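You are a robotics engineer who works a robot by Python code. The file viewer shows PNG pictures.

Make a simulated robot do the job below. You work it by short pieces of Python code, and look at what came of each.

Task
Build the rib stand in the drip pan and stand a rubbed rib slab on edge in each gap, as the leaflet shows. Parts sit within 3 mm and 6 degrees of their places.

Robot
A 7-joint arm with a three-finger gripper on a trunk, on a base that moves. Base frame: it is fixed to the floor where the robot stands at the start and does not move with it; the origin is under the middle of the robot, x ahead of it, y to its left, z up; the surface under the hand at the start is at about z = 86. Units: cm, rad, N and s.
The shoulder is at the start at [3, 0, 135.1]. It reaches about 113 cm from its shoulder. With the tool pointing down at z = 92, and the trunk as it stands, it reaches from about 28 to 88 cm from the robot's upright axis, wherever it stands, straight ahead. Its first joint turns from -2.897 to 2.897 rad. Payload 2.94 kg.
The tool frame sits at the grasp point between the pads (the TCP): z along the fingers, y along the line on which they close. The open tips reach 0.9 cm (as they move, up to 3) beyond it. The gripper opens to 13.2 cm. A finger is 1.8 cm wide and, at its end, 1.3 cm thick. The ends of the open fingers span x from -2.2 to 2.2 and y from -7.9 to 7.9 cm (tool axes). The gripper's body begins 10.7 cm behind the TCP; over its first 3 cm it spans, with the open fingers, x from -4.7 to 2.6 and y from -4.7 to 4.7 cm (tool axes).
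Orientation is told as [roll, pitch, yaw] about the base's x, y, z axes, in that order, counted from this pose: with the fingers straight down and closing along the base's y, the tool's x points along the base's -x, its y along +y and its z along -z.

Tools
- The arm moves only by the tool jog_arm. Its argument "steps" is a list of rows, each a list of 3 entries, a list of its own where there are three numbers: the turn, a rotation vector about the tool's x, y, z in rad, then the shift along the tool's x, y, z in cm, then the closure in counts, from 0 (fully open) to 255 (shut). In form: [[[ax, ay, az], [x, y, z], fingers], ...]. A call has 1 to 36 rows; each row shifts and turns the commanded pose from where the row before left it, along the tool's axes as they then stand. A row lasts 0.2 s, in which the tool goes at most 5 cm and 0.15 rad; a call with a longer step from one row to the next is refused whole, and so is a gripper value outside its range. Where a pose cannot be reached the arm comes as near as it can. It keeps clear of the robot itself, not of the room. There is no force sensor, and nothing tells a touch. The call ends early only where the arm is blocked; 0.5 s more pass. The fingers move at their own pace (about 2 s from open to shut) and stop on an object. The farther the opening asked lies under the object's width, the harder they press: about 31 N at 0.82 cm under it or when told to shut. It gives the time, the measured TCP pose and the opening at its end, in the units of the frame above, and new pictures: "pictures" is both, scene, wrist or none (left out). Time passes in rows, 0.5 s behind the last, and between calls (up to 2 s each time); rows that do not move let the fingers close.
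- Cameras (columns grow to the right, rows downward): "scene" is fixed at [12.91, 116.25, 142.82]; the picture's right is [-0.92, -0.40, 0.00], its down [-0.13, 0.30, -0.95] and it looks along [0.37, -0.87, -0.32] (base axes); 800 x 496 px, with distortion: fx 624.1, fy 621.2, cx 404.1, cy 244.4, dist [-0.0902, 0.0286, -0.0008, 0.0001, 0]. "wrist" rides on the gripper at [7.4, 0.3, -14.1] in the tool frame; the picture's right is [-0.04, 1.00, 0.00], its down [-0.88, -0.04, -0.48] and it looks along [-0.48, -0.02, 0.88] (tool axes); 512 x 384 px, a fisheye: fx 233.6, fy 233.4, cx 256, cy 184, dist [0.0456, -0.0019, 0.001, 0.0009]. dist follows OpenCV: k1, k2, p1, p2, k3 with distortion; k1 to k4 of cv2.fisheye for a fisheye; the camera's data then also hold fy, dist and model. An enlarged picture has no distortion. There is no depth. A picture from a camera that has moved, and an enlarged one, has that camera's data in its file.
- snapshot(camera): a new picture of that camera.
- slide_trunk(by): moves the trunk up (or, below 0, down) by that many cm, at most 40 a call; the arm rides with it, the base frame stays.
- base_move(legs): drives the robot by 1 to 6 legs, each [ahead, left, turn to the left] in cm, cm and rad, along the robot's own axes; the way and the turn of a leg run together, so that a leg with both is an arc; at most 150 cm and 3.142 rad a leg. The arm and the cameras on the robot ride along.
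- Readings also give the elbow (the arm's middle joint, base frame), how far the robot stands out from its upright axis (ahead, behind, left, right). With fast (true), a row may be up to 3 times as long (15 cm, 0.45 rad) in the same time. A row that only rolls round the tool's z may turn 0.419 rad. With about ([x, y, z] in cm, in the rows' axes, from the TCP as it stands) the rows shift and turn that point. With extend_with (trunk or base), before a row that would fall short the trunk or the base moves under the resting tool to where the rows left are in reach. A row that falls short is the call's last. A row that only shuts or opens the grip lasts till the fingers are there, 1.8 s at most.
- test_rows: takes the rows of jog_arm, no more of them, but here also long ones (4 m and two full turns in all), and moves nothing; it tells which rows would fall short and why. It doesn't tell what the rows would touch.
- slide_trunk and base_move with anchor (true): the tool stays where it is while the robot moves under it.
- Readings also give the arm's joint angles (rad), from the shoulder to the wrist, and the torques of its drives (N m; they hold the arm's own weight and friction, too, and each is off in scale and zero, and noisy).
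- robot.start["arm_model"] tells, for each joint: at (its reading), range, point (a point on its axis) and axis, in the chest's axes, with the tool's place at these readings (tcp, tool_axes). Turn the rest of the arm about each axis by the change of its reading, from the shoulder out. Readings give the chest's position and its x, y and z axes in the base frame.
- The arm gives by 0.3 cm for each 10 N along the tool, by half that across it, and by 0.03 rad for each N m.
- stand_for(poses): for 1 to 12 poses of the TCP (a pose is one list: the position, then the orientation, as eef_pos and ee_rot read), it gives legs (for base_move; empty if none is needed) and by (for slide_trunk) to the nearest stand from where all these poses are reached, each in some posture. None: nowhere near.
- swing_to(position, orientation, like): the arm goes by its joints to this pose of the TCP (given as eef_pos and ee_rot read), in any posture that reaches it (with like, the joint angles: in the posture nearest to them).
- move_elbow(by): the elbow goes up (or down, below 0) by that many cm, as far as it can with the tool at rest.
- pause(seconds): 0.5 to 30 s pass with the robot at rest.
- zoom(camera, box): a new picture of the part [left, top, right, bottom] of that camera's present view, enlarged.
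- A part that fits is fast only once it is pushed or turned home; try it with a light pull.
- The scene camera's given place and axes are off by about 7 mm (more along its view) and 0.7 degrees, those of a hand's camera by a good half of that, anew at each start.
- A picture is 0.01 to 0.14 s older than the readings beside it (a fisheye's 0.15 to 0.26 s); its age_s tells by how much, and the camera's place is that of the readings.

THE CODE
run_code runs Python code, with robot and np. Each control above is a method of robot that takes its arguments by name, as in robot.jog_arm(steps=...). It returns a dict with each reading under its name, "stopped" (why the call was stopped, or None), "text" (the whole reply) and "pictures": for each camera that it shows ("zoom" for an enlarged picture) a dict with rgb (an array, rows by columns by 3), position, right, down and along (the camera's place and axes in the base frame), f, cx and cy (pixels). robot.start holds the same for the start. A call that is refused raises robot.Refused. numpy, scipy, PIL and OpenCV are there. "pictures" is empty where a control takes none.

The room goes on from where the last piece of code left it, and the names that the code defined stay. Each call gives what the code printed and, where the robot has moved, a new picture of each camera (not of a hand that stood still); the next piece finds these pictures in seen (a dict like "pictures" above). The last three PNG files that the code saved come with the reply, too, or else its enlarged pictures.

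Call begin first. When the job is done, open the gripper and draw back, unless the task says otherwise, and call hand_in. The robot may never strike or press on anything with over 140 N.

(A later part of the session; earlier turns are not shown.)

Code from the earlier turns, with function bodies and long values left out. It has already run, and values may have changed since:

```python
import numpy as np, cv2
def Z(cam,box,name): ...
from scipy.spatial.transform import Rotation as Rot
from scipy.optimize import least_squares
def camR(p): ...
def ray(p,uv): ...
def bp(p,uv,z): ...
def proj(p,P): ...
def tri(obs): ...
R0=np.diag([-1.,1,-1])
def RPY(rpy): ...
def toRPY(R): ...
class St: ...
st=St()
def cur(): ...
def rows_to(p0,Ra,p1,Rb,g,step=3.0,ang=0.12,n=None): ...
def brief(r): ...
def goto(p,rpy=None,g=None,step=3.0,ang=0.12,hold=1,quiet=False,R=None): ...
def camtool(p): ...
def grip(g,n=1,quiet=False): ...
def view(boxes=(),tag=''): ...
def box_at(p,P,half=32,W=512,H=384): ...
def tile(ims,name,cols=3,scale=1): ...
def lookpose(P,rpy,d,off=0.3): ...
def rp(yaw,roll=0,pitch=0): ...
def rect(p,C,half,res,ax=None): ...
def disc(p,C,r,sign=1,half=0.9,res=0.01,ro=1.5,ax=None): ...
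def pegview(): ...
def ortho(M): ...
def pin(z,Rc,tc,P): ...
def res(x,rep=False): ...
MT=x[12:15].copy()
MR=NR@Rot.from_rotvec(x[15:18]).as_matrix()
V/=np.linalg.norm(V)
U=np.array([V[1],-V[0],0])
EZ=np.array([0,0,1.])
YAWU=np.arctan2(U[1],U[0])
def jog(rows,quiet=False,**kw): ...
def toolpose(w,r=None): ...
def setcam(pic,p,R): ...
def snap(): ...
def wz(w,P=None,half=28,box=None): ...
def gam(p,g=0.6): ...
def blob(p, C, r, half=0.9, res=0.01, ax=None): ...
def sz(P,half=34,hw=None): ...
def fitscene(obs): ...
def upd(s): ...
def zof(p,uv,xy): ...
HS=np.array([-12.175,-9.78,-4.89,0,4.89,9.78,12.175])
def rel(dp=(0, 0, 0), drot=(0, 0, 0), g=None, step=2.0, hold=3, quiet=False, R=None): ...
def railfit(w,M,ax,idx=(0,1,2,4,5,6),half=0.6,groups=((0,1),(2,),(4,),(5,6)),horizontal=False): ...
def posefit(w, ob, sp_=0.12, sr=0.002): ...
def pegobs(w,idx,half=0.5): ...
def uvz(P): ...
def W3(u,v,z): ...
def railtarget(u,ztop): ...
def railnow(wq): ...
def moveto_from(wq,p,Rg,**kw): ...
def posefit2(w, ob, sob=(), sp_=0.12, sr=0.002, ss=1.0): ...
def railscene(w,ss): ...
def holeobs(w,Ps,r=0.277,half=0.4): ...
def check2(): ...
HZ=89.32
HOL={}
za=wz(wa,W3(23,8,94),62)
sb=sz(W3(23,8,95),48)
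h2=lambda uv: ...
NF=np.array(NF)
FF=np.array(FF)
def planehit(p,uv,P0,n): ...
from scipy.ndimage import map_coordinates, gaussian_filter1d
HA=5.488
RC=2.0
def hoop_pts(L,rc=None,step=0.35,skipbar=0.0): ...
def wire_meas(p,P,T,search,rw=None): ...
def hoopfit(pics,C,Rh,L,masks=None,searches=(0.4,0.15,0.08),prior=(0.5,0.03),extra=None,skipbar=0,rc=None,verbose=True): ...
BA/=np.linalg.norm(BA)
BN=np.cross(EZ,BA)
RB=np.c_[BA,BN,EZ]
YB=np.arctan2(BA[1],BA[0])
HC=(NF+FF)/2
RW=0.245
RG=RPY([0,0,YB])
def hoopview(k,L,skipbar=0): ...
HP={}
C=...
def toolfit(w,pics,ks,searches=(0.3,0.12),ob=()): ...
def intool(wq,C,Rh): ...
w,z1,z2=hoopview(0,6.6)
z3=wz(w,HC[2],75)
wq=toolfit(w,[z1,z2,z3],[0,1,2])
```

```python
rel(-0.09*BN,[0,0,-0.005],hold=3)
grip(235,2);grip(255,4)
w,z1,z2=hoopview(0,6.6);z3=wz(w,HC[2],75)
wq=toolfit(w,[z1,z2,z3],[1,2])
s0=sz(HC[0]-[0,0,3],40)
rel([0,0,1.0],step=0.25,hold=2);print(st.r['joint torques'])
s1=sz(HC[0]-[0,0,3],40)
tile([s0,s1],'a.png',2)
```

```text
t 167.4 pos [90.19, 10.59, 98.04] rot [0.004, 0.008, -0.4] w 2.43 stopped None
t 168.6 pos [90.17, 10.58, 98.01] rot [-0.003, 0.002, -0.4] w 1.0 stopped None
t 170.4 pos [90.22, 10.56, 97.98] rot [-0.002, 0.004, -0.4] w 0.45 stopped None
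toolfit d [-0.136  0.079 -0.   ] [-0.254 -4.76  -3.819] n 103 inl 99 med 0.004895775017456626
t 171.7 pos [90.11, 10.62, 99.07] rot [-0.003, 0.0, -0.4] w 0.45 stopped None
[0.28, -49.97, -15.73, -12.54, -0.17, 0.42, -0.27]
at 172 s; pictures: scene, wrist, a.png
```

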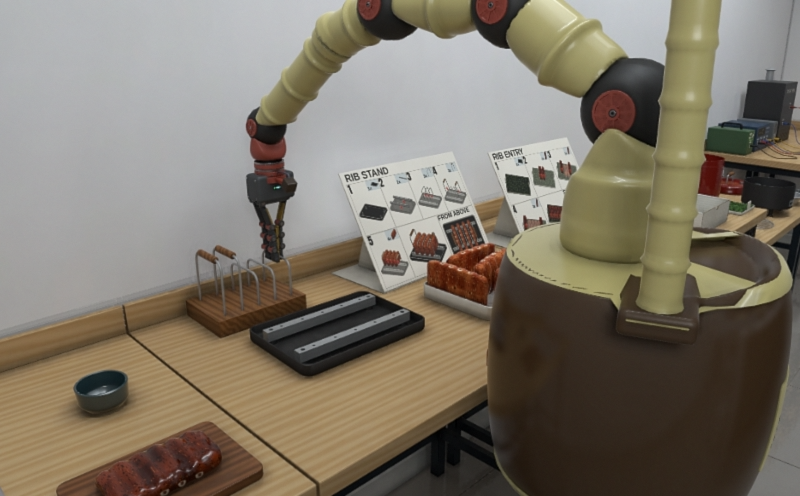

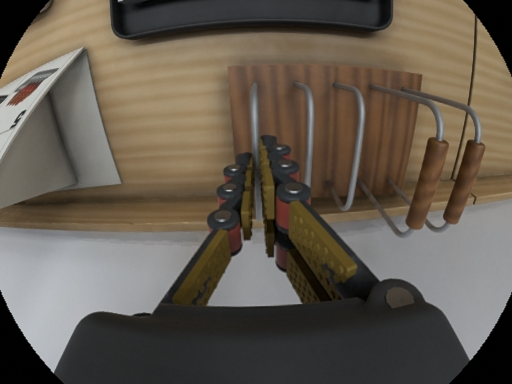

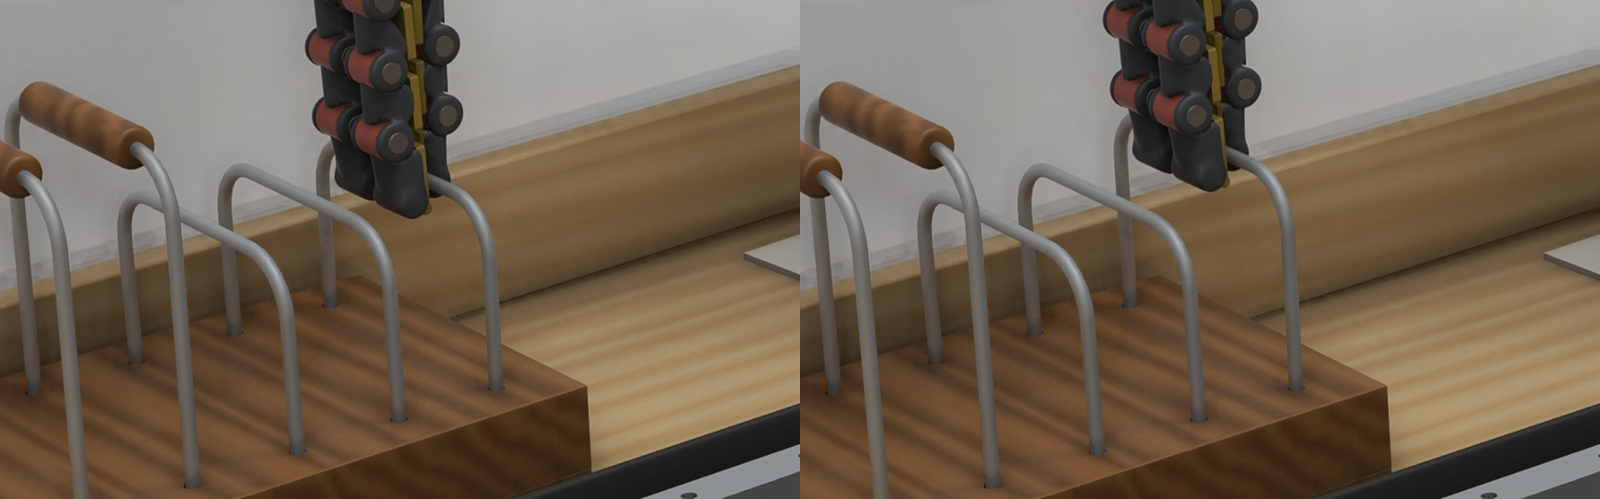

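```python
rel([0,0,3.5],step=0.4,hold=3);print(st.r['joint torques'])
s0=sz(HC[0]+[0,0,-1],40);s1=sz(NF[0]+[0,0,1.5],20)
tile([s0,s1],'a.png',2)
```

```text
t 174.2 pos [90.02, 10.62, 102.52] rot [-0.002, 0.004, -0.4] w 0.45 stopped None
[-0.05, -51.98, -16.05, -13.12, -0.23, -0.19, -0.14]
at 174 s; pictures: scene, wrist, a.png
```

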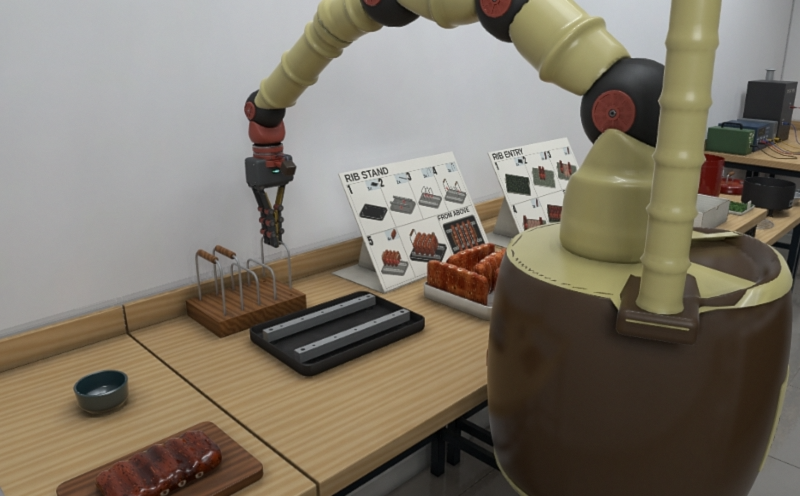

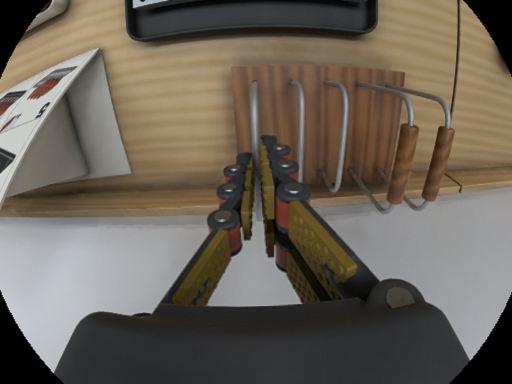

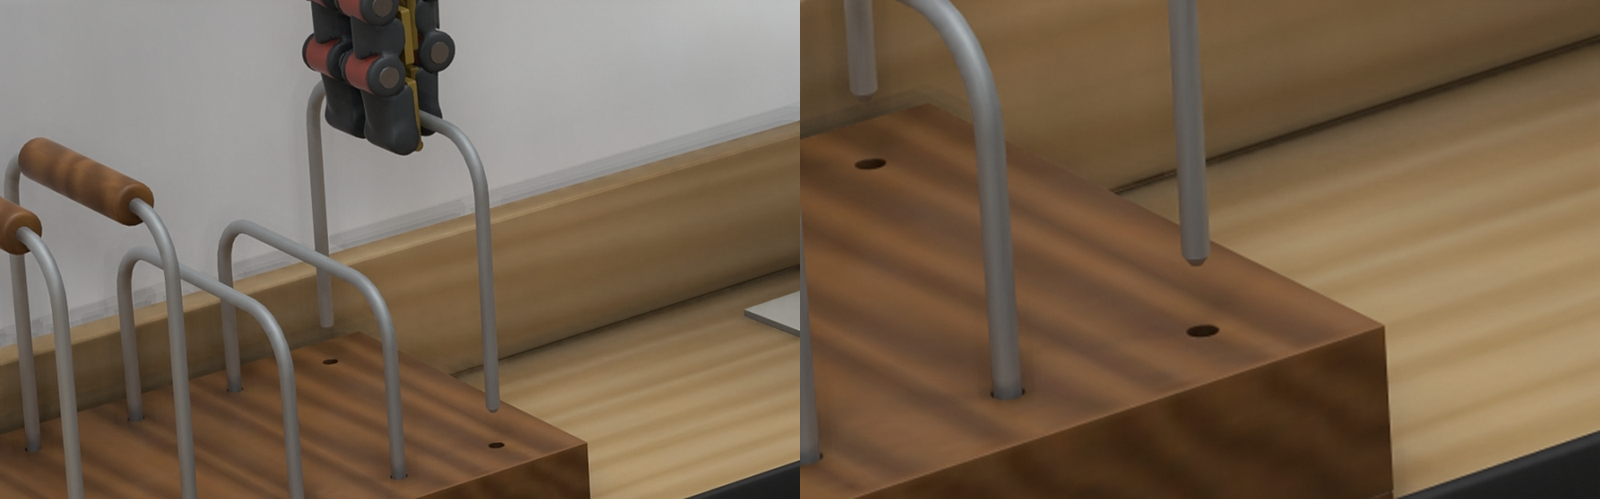

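```python
rel([0,0,2],hold=0)
RP=np.c_[U,V,EZ]
goto(W3(8,-3,104.5),R=RPY([0,0,YAWU]),hold=0)
goto(W3(0,HS[2],102.2),R=RPY([0,0,YAWU]),hold=5)
HT=(np.array([0,-0.03,1.53]),R0.copy())
def measure(k,L,refs,skipbar=2.6,show=True):
    global HT
    w=snap();ob=holeobs(w,[HOL[r] for r in refs],half=0.5);wq=posefit2(w,ob)
    C=wq['tp']+wq['tR']@HT[0];Rh=wq['tR']@HT[1]
    zn=wz(wq,C+Rh@[-4.8,0,-1.0],26);zf=wz(wq,C+Rh@[3.5,0,-1.0],36)
    sA=sz(C+Rh@[0,0,-L/2],int(L*3.3+8))
    sN=sz(HOL[0,k]+[0,0,1.8],22);sF=sz(HOL[1,k]+[0,0,1.8],22)
    near=lambda Q:(Q[:,0]<0)&(Q[:,2]>-0.9)
    far=lambda Q:(Q[:,0]>0)&(Q[:,2]>-0.9)
    up=lambda Q:(Q[:,2]+C[2]>HZ+0.3)
    C,Rh,vis=hoopfit([zn,zf,sA,sN,sF],C,Rh,L-0.3,masks=[lambda Q:(Q[:,0]<0),far,up,up,up],skipbar=skipbar,prior=(0.3,0.02),searches=(0.3,0.12,0.08))
    HT=intool(wq,C,Rh)
    tn,tf=C+Rh@[-HA,0,-L],C+Rh@[HA,0,-L]
    print('tips-holes near',uvz(tn)-uvz(HOL[0,k]),'far',uvz(tf)-uvz(HOL[1,k]),'rot',Rot.from_matrix(RP.T@Rh).as_rotvec()*1000)
    for im,p,t in [(vis[3],sN,tn),(vis[4],sF,tf)]:
        cv2.drawMarker(im,tuple(int(round(x)) for x in proj(p,t)[0]),(255,255,0),cv2.MARKER_CROSS,9)
    if show: tile(vis[:2]+[vis[2][:,140:660]],'a.png',3);tile(vis[3:],'b.png',2)
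    return wq,C,Rh,dict(zn=zn,zf=zf,sA=sA,sN=sN,sF=sF)
wq,C,Rh,D=measure(2,10.1,[(0,1),(0,3),(0,5),(1,4)])
```

```text
t 175.0 pos [90.14, 10.68, 104.53] rot [-0.002, 0.004, -0.4] w 0.45 stopped None
t 176.5 pos [75.81, 13.29, 104.56] rot [0.001, -0.003, -0.408] w 0.45 stopped None
t 178.1 pos [67.56, 14.88, 102.37] rot [0.003, 0.003, -0.417] w 0.45 stopped None
posefit d [ 0.007 -0.015 -0.039] [-0.916 -0.1   -0.482] res (sigma) [-0.2 -0.  -0.  -0.3 -0.2  0.6  0.5 -0.2]
 n 31 inl 31 med |e| cm 0.0015 rw 0.249
 n 8 inl 7 med |e| cm 0.0149 rw 0.256
 n 63 inl 61 med |e| cm 0.0034 rw 0.246
 n 14 inl 14 med |e| cm 0.0044 rw 0.251
 n 14 inl 14 med |e| cm 0.0056 rw 0.247
hoop in tool [-0.051 -0.026  1.525] rot [12.343  0.616  0.196]
tips-holes near [-0.045  0.131  1.377] far [-0.041  0.072  1.339] rot [14.105  3.424 -5.784]
at 178 s; pictures: scene, wrist, a.png, b.png
```

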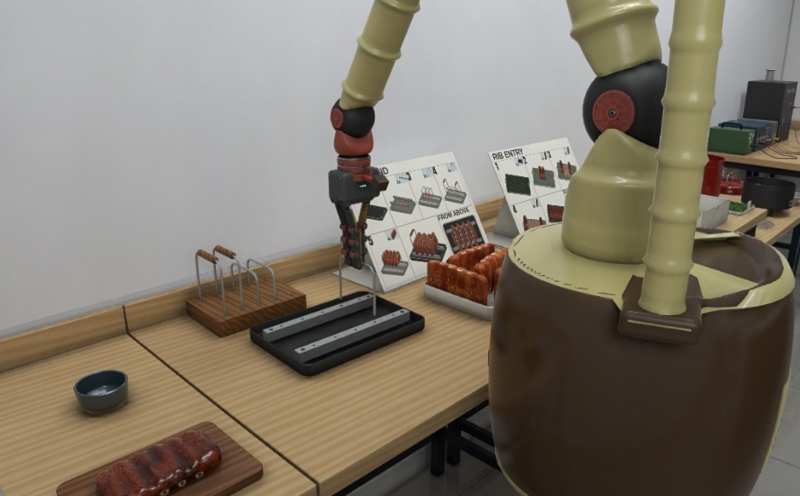

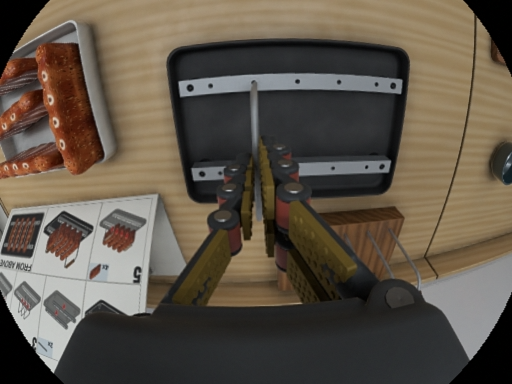

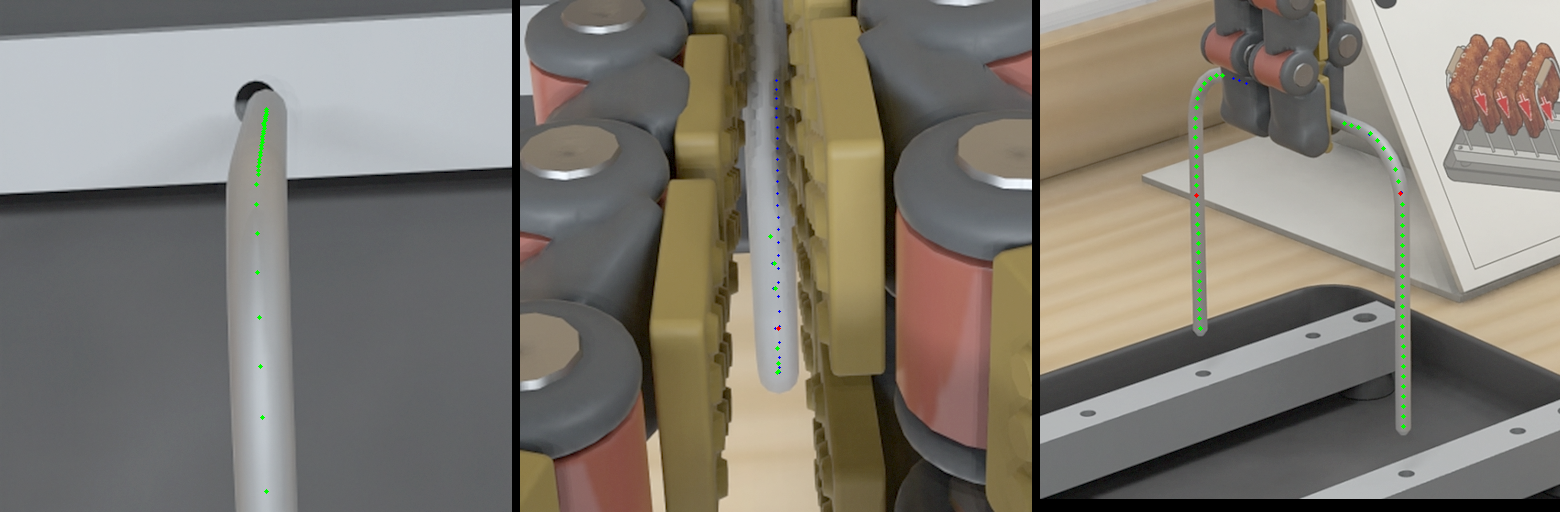

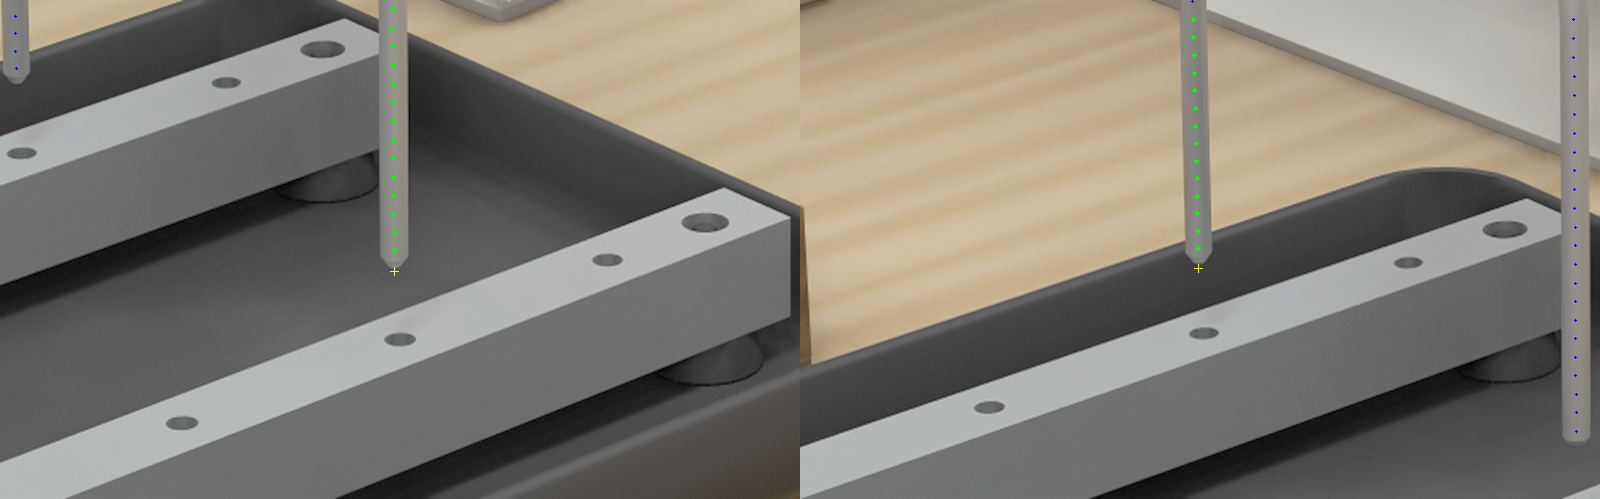

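```python
def align(wq,C,Rh,k,L,h,gain=1.0,**kw):
    Cg=(HOL[0,k]+HOL[1,k])/2+[0,0,L+h]
    Rg=RP@HT[1].T;pg=Cg-Rg@HT[0]
    dp=pg-wq['tp'];dr=Rot.from_matrix(Rg@wq['tR'].T).as_rotvec()
    dp[:2]*=gain
    return rel(dp,dr*gain,R=wq['tR'],**kw)
LH=10.0
align(wq,C,Rh,2,LH,0.35,step=0.5,hold=4)
wq,C,Rh,D=measure(2,LH,[(0,1),(0,3),(0,5),(1,4)])
```

```text
t 179.6 pos [67.77, 14.75, 101.03] rot [-0.009, -0.005, -0.409] w 0.45 stopped None
posefit d [-0.144  0.091  0.085] [-0.634 -0.301 -0.322] res (sigma) [-0.1 -0.2  0.1 -0.1 -0.3  0.1  0.4  0.1]
 n 29 inl 28 med |e| cm 0.0028 rw 0.254
 n 8 inl 7 med |e| cm 0.0097 rw 0.255
 n 63 inl 59 med |e| cm 0.0042 rw 0.246
 n 16 inl 16 med |e| cm 0.0027 rw 0.25
 n 30 inl 30 med |e| cm 0.0043 rw 0.247
hoop in tool [-0.081 -0.026  1.542] rot [10.723 -0.276  0.206]
tips-holes near [ 0.141 -0.009  0.236] far [0.145 0.023 0.304] rot [ 0.986 -6.197  2.614]
at 180 s; pictures: scene, wrist, a.png, b.png
```

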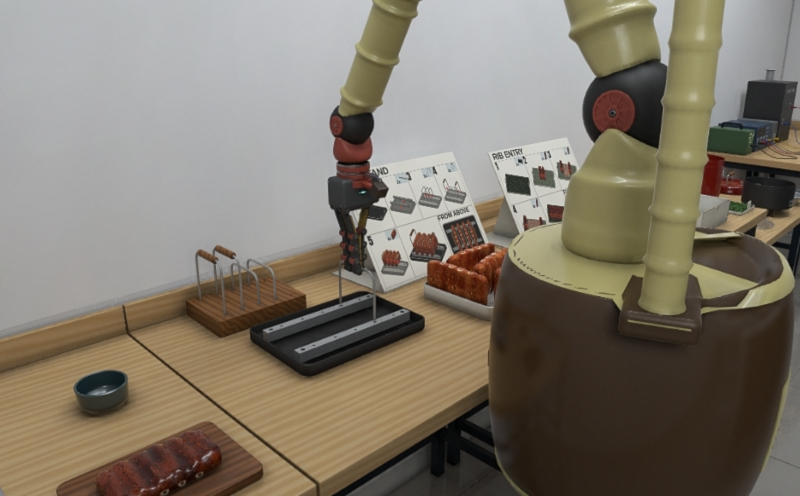

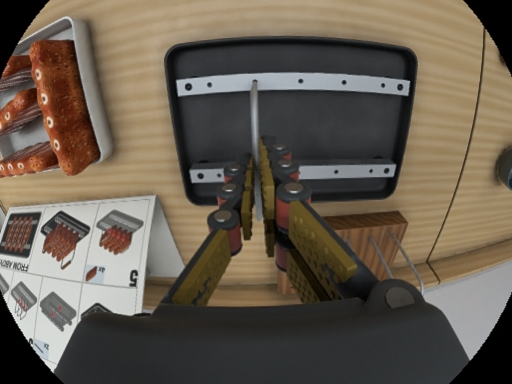

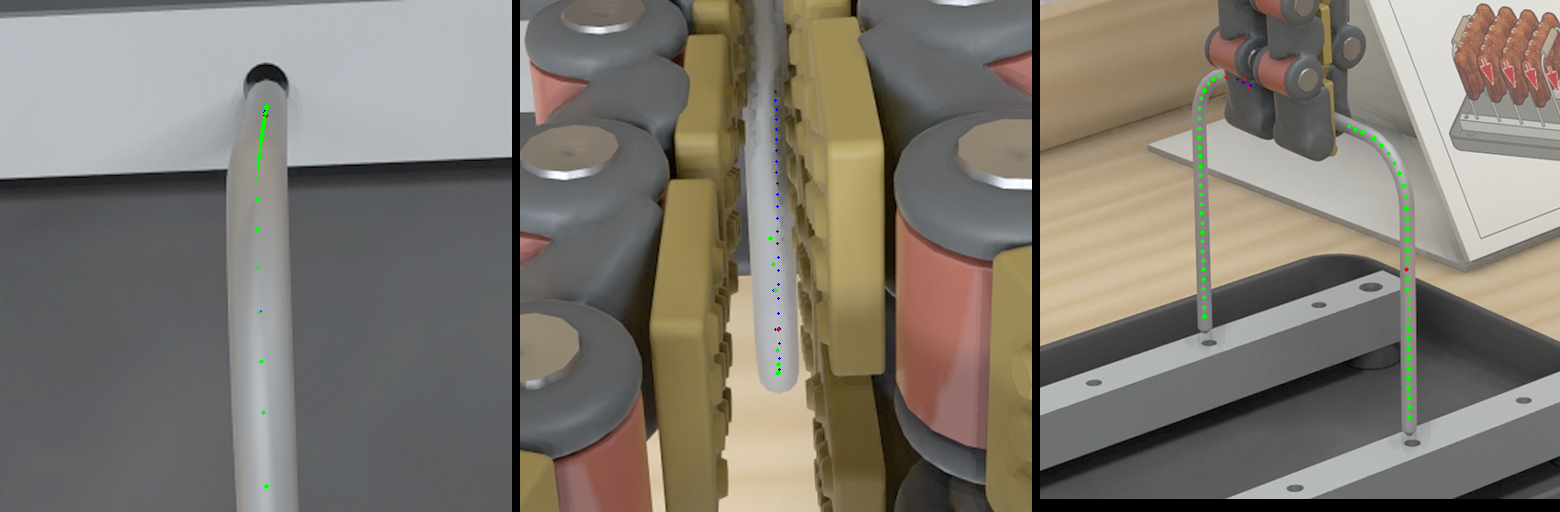

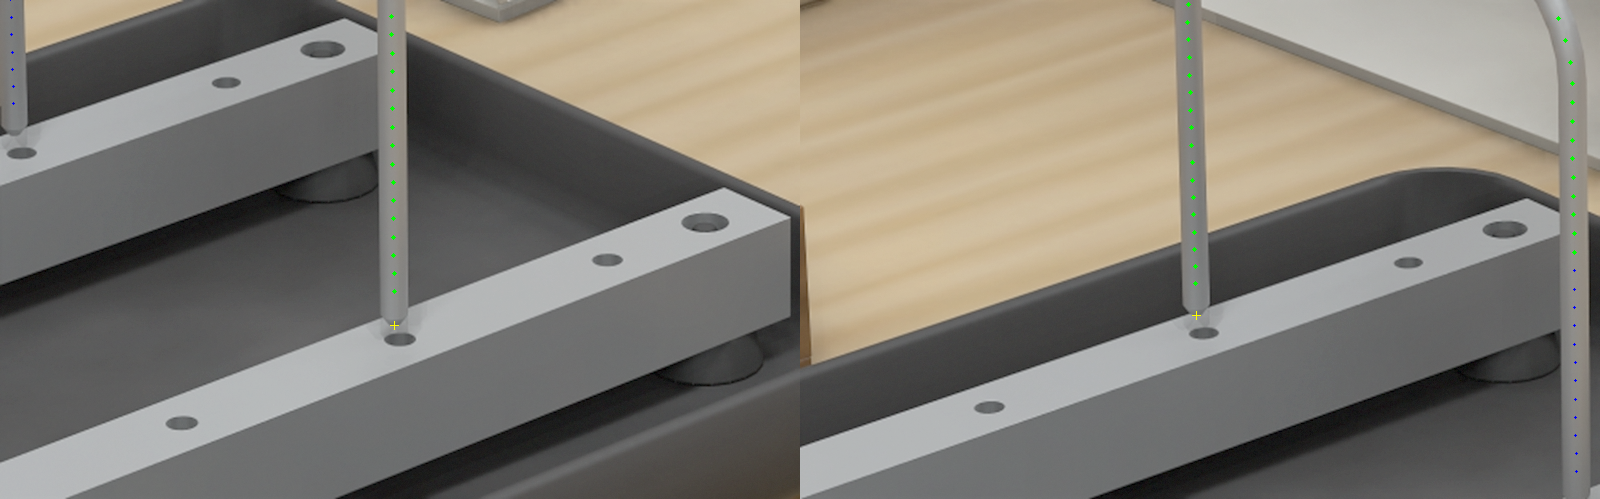

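```python
def tiperr(C,Rh,k,L):
    return (C+Rh@[0,0,-L])-(HOL[0,k]+HOL[1,k])/2
def trim(C,Rh,k,L,h,gain=0.85,step=0.3,hold=4):
    e=tiperr(C,Rh,k,L);return rel([-gain*e[0],-gain*e[1],h-e[2]],step=step,hold=hold)
trim(C,Rh,2,LH,0.18)
wq,C,Rh,D=measure(2,LH,[(0,1),(0,3),(0,5),(1,4)])
```

```text
t 180.7 pos [67.53, 14.89, 101.06] rot [-0.009, -0.005, -0.409] w 0.45 stopped None
posefit d [-0.011 -0.017  0.043] [-0.706 -0.267 -0.215] res (sigma) [-0.2 -0.  -0.  -0.2 -0.2  0.4  0.4 -0.1]
 n 30 inl 30 med |e| cm 0.0023 rw 0.253
 n 8 inl 7 med |e| cm 0.0094 rw 0.252
 n 63 inl 59 med |e| cm 0.0045 rw 0.247
 n 17 inl 17 med |e| cm 0.0043 rw 0.249
 n 19 inl 19 med |e| cm 0.0044 rw 0.247
hoop in tool [-0.081 -0.026  1.549] rot [11.169 -0.324  0.323]
tips-holes near [-0.01  -0.028  0.153] far [-0.006  0.002  0.213] rot [ 0.95  -5.511  2.346]
at 181 s; pictures: scene, wrist, a.png, b.png
```

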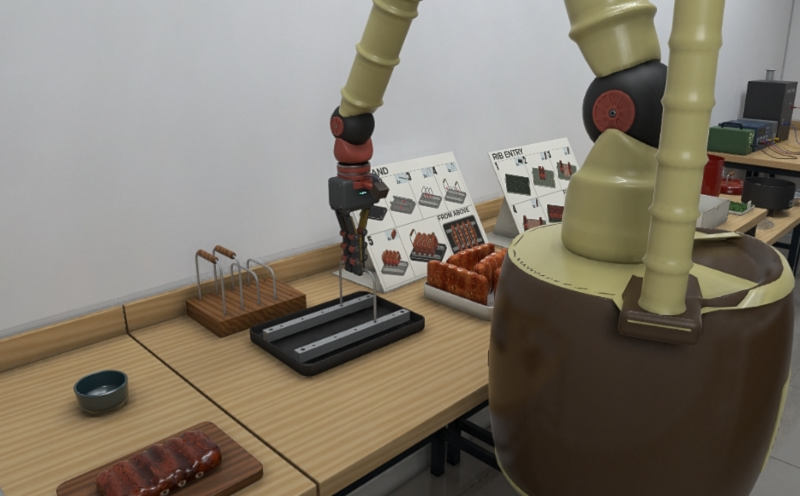

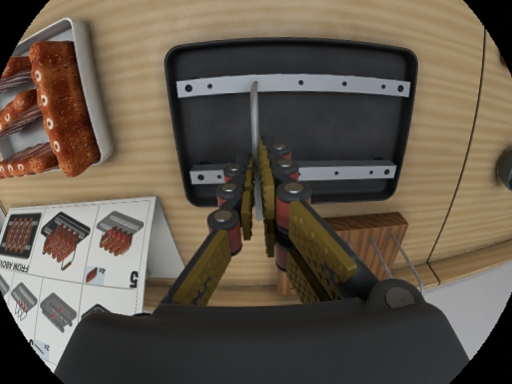

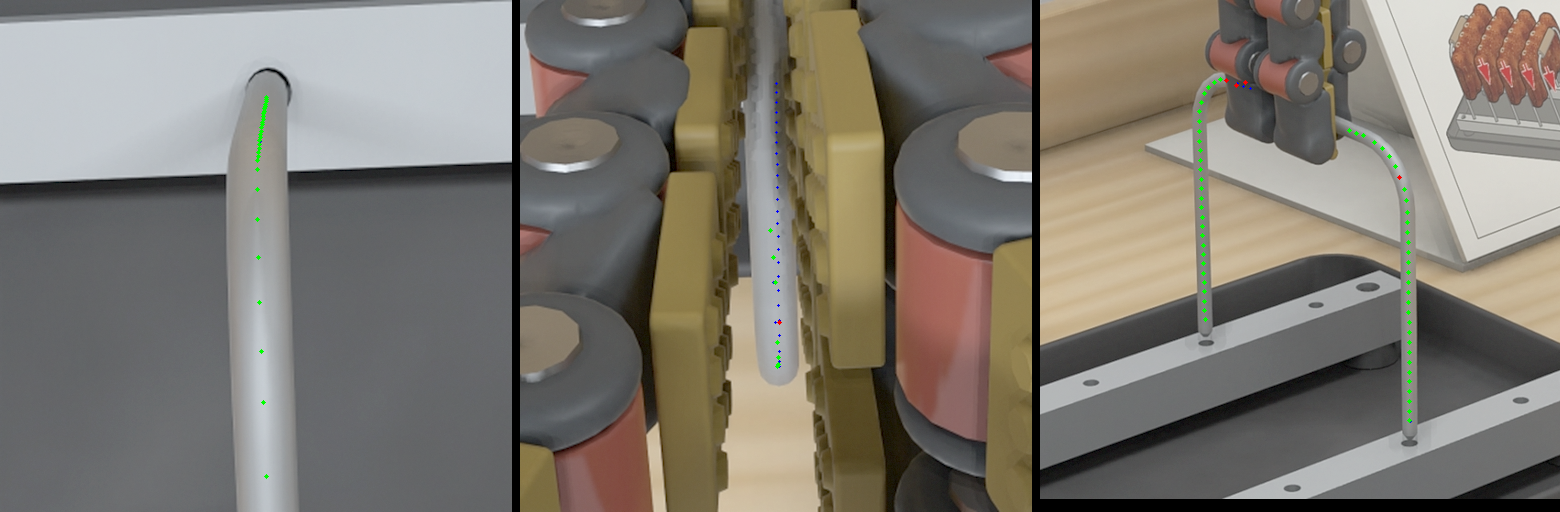

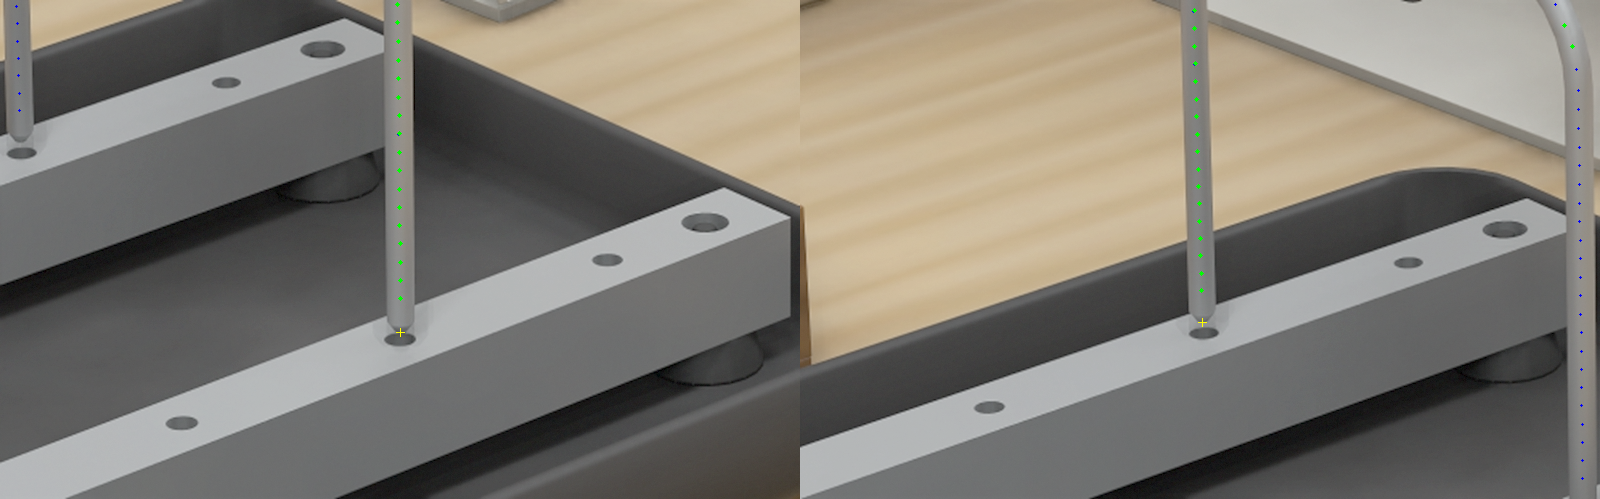

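```python
rel([0,0,-0.9],step=0.15,hold=3);print(st.r['joint torques'])
wq,C,Rh,D=measure(2,LH,[(0,1),(0,3),(0,5),(1,4)],show=False)
tile([gam(D['sN']),gam(D['sF'])],'b.png',2)
```

```text
t 182.6 pos [67.49, 14.89, 100.1] rot [-0.009, -0.005, -0.409] w 0.45 stopped None
[-0.12, -35.46, -13.18, -8.11, -0.34, -0.03, -0.05]
posefit d [ 0.061 -0.039  0.028] [-0.261  1.017 -0.133] res (sigma) [-0.2  0.2  0.2 -0.2  0.   0.3  0.  -0.3]
 n 26 inl 26 med |e| cm 0.0051 rw 0.249
 n 8 inl 7 med |e| cm 0.0064 rw 0.257
 n 58 inl 54 med |e| cm 0.0037 rw 0.247
 n 17 inl 17 med |e| cm 0.0036 rw 0.249
 n 21 inl 21 med |e| cm 0.0041 rw 0.246
hoop in tool [-0.031 -0.025  1.535] rot [11.748 -2.173 -0.505]
tips-holes near [-0.041 -0.032 -0.738] far [-0.037 -0.005 -0.661] rot [ 1.753 -6.932  2.071]
at 183 s; pictures: scene, wrist, b.png
```

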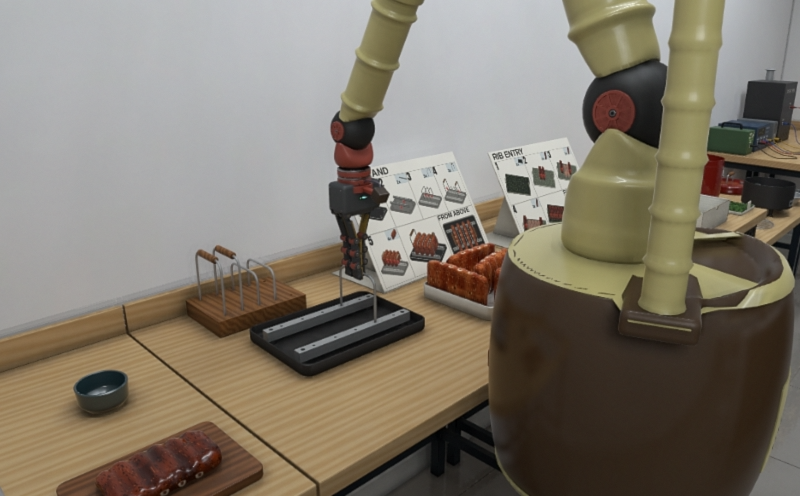

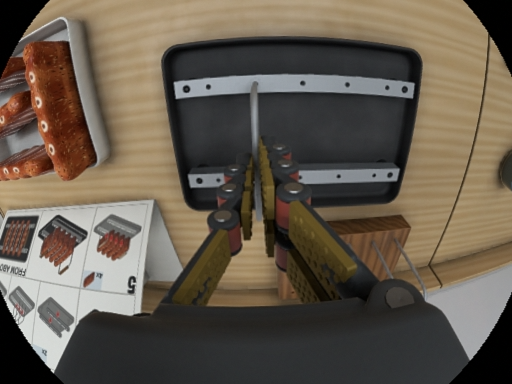

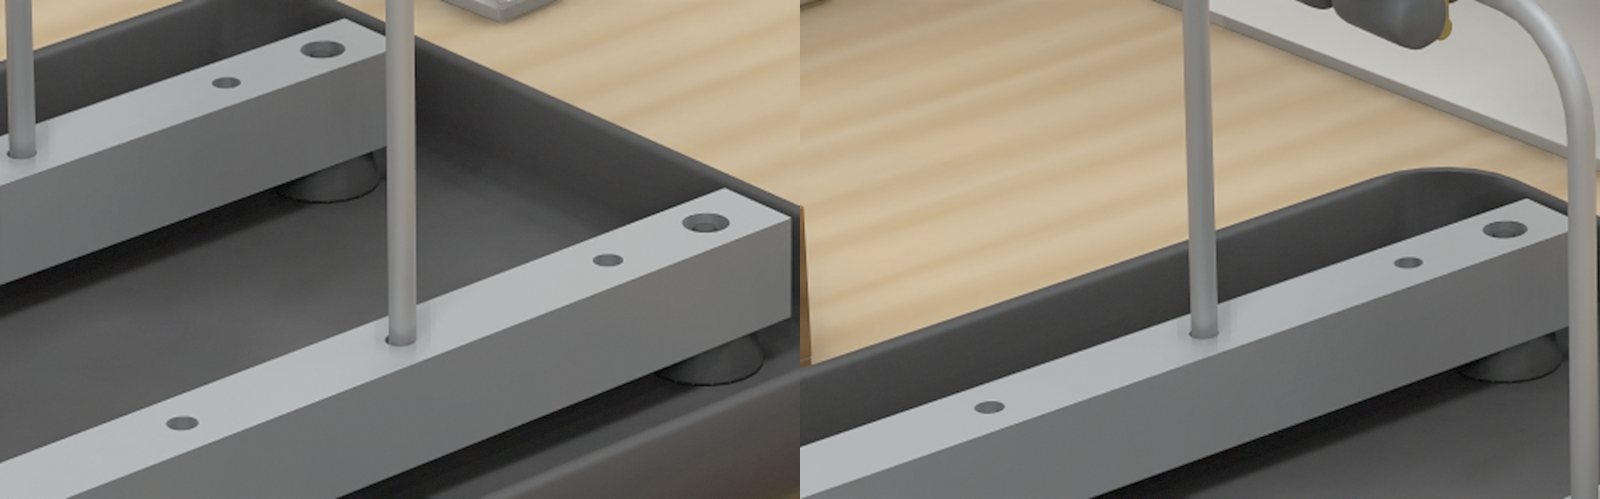

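```python
REF={2:[(0,1),(0,3),(0,5),(1,4)]}
rel(0.03*U+0.01*V+[0,0,-0.8],step=0.15,hold=3);print(st.r['joint torques'])
wq,C,Rh,D=measure(2,LH,REF[2],show=False)
rel([0,0,-0.4],step=0.15,hold=3);print(st.r['joint torques'])
wq,C,Rh,D=measure(2,LH,REF[2],show=False)
tile([gam(D['sN']),gam(D['sF'])],'b.png',2)
```

```text
t 184.5 pos [67.56, 14.88, 99.33] rot [-0.009, -0.005, -0.409] w 0.45 stopped None
[0.0, -35.17, -12.89, -8.92, -0.34, 0.01, 0.0]
posefit d [ 0.012  0.065 -0.02 ] [-0.654  0.932 -0.104] res (sigma) [-0.2 -0.   0.3  0.1 -0.1  0.1  0.  -0.2]
 n 28 inl 28 med |e| cm 0.0043 rw 0.248
 n 8 inl 7 med |e| cm 0.0117 rw 0.257
 n 55 inl 46 med |e| cm 0.0047 rw 0.248
 n 17 inl 17 med |e| cm 0.0045 rw 0.249
 n 27 inl 27 med |e| cm 0.0042 rw 0.248
hoop in tool [-0.031 -0.029  1.51 ] rot [13.978 -0.676 -0.934]
tips-holes near [-0.016  0.011 -1.559] far [-0.012  0.037 -1.498] rot [ 3.031 -5.533  1.98 ]
t 185.8 pos [67.55, 14.95, 99.08] rot [-0.01, -0.001, -0.409] w 0.45 stopped None
[-0.12, -32.39, -10.78, -7.1, -0.41, -0.01, -0.19]
posefit d [ 0.089 -0.09   0.025] [ 0.271 -0.073 -0.047] res (sigma) [-0.  -0.  -0.2  0.   0.1  0.2  0.1 -0.2]
 n 30 inl 30 med |e| cm 0.0037 rw 0.252
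 n 8 inl 7 med |e| cm 0.0092 rw 0.258
 n 56 inl 47 med |e| cm 0.0048 rw 0.246
 n 18 inl 18 med |e| cm 0.0039 rw 0.248
 n 27 inl 26 med |e| cm 0.0056 rw 0.248
hoop in tool [-0.023 -0.029  1.514] rot [14.862  4.505 -0.345]
tips-holes near [-0.055  0.004 -1.695] far [-0.051  0.03  -1.729] rot [4.185 3.097 2.052]
at 186 s; pictures: scene, wrist, b.png
```

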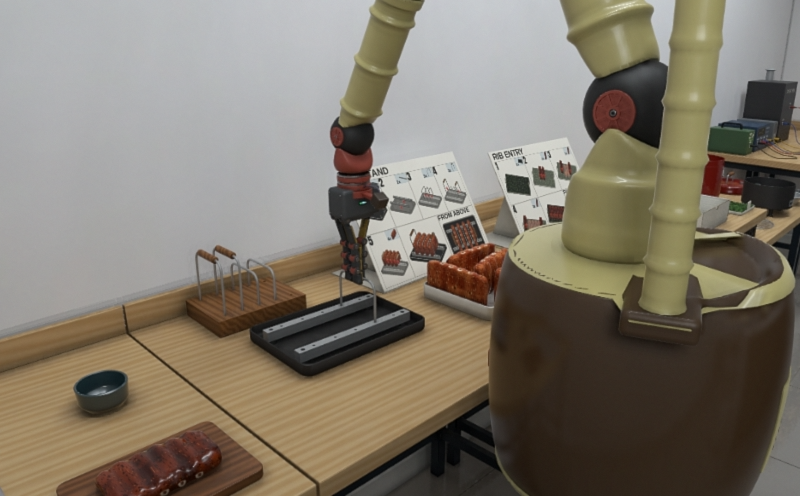

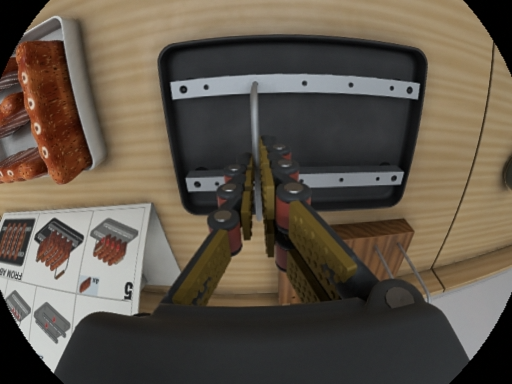

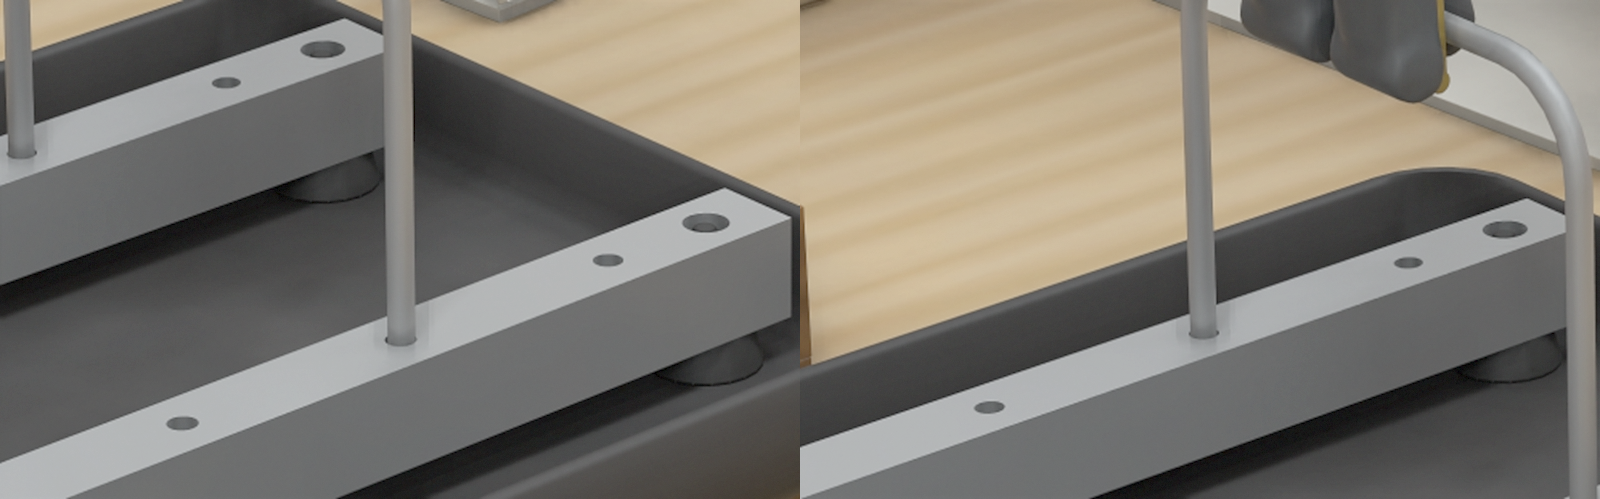

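```python
rel([0,0,-0.2],step=0.1,hold=3);print(st.r['joint torques'])
wq,C,Rh,D=measure(2,LH,REF[2],show=False)
rel([0,0,0.38],step=0.2,hold=2)
grip(212,3)
rel([0,0,4],step=1,hold=0)
goto(W3(-2,0,108),R=RPY([0,0,YAWU]),g=208,hold=5)
def placed(k,L,skipbar=0):
    w=snap();ob=holeobs(w,[HOL[0,1],HOL[0,5],HOL[1,5]] if k in (2,3,4) else [HOL[0,1] if k==5 else HOL[0,5]],half=0.5);wq=posefit2(w,ob)
    C=W3(0,HS[k],HZ-1.7+L);z=wz(wq,C-[0,0,3],60);s=sz(C-[0,0,4],45)
    C,Rh,vis=hoopfit([z,s],C,RP,L-2.0,skipbar=skipbar);print('placed',k,uvz(C),Rot.from_matrix(RP.T@Rh).as_rotvec()*1000);tile(vis,'a.png',2)
    return C,Rh
PL={2:placed(2,LH)}
```

```text
t 186.9 pos [67.57, 14.98, 99.08] rot [-0.011, -0.005, -0.409] w 0.45 stopped None
[-0.2, -28.53, -10.17, -6.84, -0.11, -0.54, -0.16]
posefit d [ 0.046 -0.15   0.027] [ 0.79   0.313 -0.11 ] res (sigma) [ 0.   0.  -0.3  0.   0.3  0.2 -0.  -0.2]
 n 30 inl 29 med |e| cm 0.0043 rw 0.254
 n 8 inl 6 med |e| cm 0.01 rw 0.255
 n 55 inl 48 med |e| cm 0.005 rw 0.247
 n 18 inl 18 med |e| cm 0.0049 rw 0.249
 n 27 inl 27 med |e| cm 0.0056 rw 0.248
hoop in tool [-0.1   -0.027  1.561] rot [16.769 10.743  0.031]
tips-holes near [-0.015 -0.026 -1.723] far [-0.011  0.005 -1.797] rot [5.427 6.749 2.431]
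t 188.0 pos [67.51, 14.93, 99.08] rot [-0.011, -0.008, -0.41] w 0.45 stopped None
t 189.2 pos [67.44, 14.91, 99.02] rot [-0.013, -0.006, -0.41] w 2.21 stopped None
t 190.5 pos [67.55, 14.8, 103.05] rot [-0.011, -0.006, -0.41] w 2.21 stopped None
t 193.1 pos [67.77, 20.14, 108.01] rot [0.0, -0.002, -0.412] w 2.39 stopped None
posefit d [0.014 0.077 0.075] [ 0.508  0.727 -0.091] res (sigma) [-0.   0.2  0.4 -0.1 -0.4 -0.1]
 n 42 inl 39 med |e| cm 0.0029 rw 0.246
 n 70 inl 68 med |e| cm 0.0045 rw 0.247
placed 2 [-0.03  -4.917 97.602] [-0.762 -2.004  2.345]
at 193 s; pictures: scene, wrist, a.png
```

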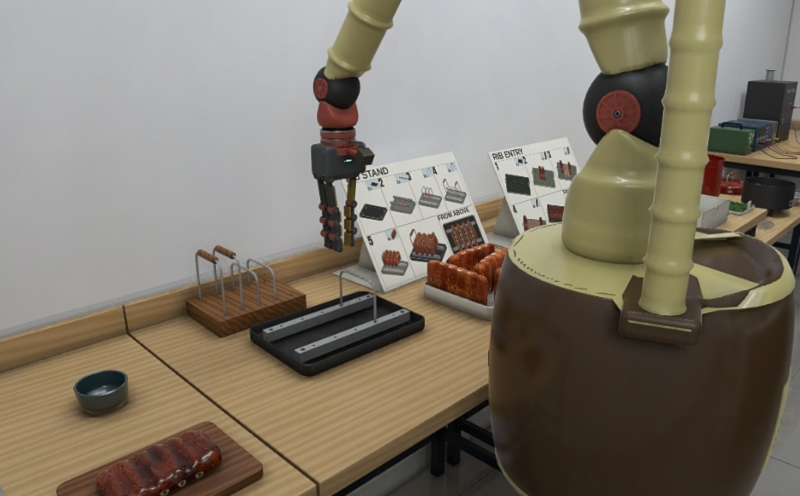

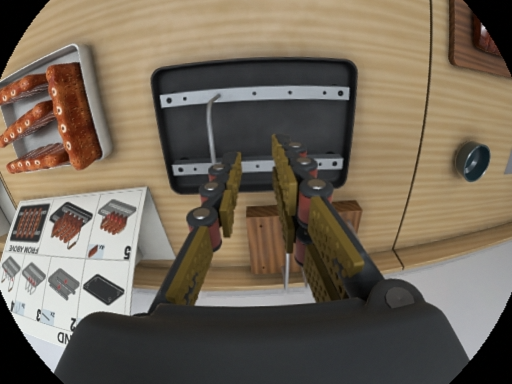

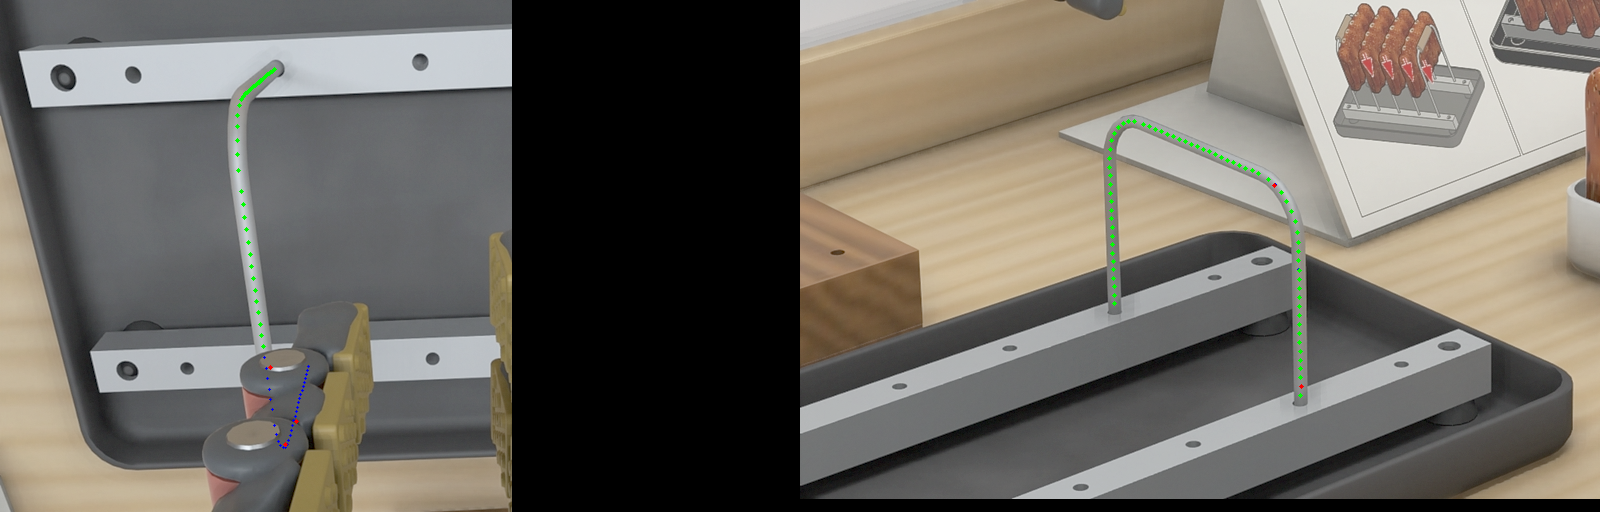

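```python
def hoop_look(j,others):
    w=snap();C=HP[j][0]
    pics=[wz(w,C-BA*4.5-[0,0,1],36),wz(w,C+BA*3,36)]
    if others: pics.append(wz(w,HP[others[-1]][0]-[0,0,2],75))
    ob=[]
    for jj in EMPTY[:1]:
        z=wz(w,NF[jj],24);h=blob(z,NF[jj],0.28,half=0.4)
        if h[2]>0.7 and jj in BH: ob.append((z,h[0],BH[jj]))
    wq=toolfit(w,pics,[j]+others,ob=ob);c,r=intool(wq,*HP[j][:2]);return wq,c,r,pics
EMPTY=[];BH={}
def pre_pick(j,others,g=208,dz=1.5):
    C=HP[j][0]
    goto(C+[0,0,max(9,108-C[2])],R=RG,g=g,hold=0)
    goto(C+[0,0,4.8 if j<3 else 5.3],R=RG,hold=5)
    wq,c,r,pics=hoop_look(j,others)
    rel(C+[0,0,dz]+0.03*BN-wq['tp'],step=1,hold=4)
    wq,c,r,pics=hoop_look(j,others)
    tile([pics[1],sz(C,35)],'a.png',2)
    return wq,c,r
wq,c,r=pre_pick(1,[2])
```

```text
t 195.5 pos [91.78, 14.24, 107.97] rot [0.005, 0.008, -0.395] w 2.39 stopped None
t 197.4 pos [91.88, 14.3, 101.34] rot [-0.001, -0.006, -0.396] w 2.39 stopped None
toolfit d [-0.098  0.05   0.05 ] [-0.892  0.419 -0.795] n 164 inl 135 med 0.0076630109141892855
hoop in tool [ 0.102 -0.078  4.77 ] rot [ 3.443 12.484 -4.169]
t 199.6 pos [91.63, 14.37, 98.02] rot [-0.001, -0.006, -0.396] w 2.39 stopped None
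toolfit d [-0.083 -0.051 -0.006] [ 1.028 -0.875 -0.216] n 165 inl 128 med 0.0075247617440431175
hoop in tool [-0.016  0.066  1.458] rot [ 1.594 12.855 -4.456]
at 200 s; pictures: scene, wrist, a.png
```

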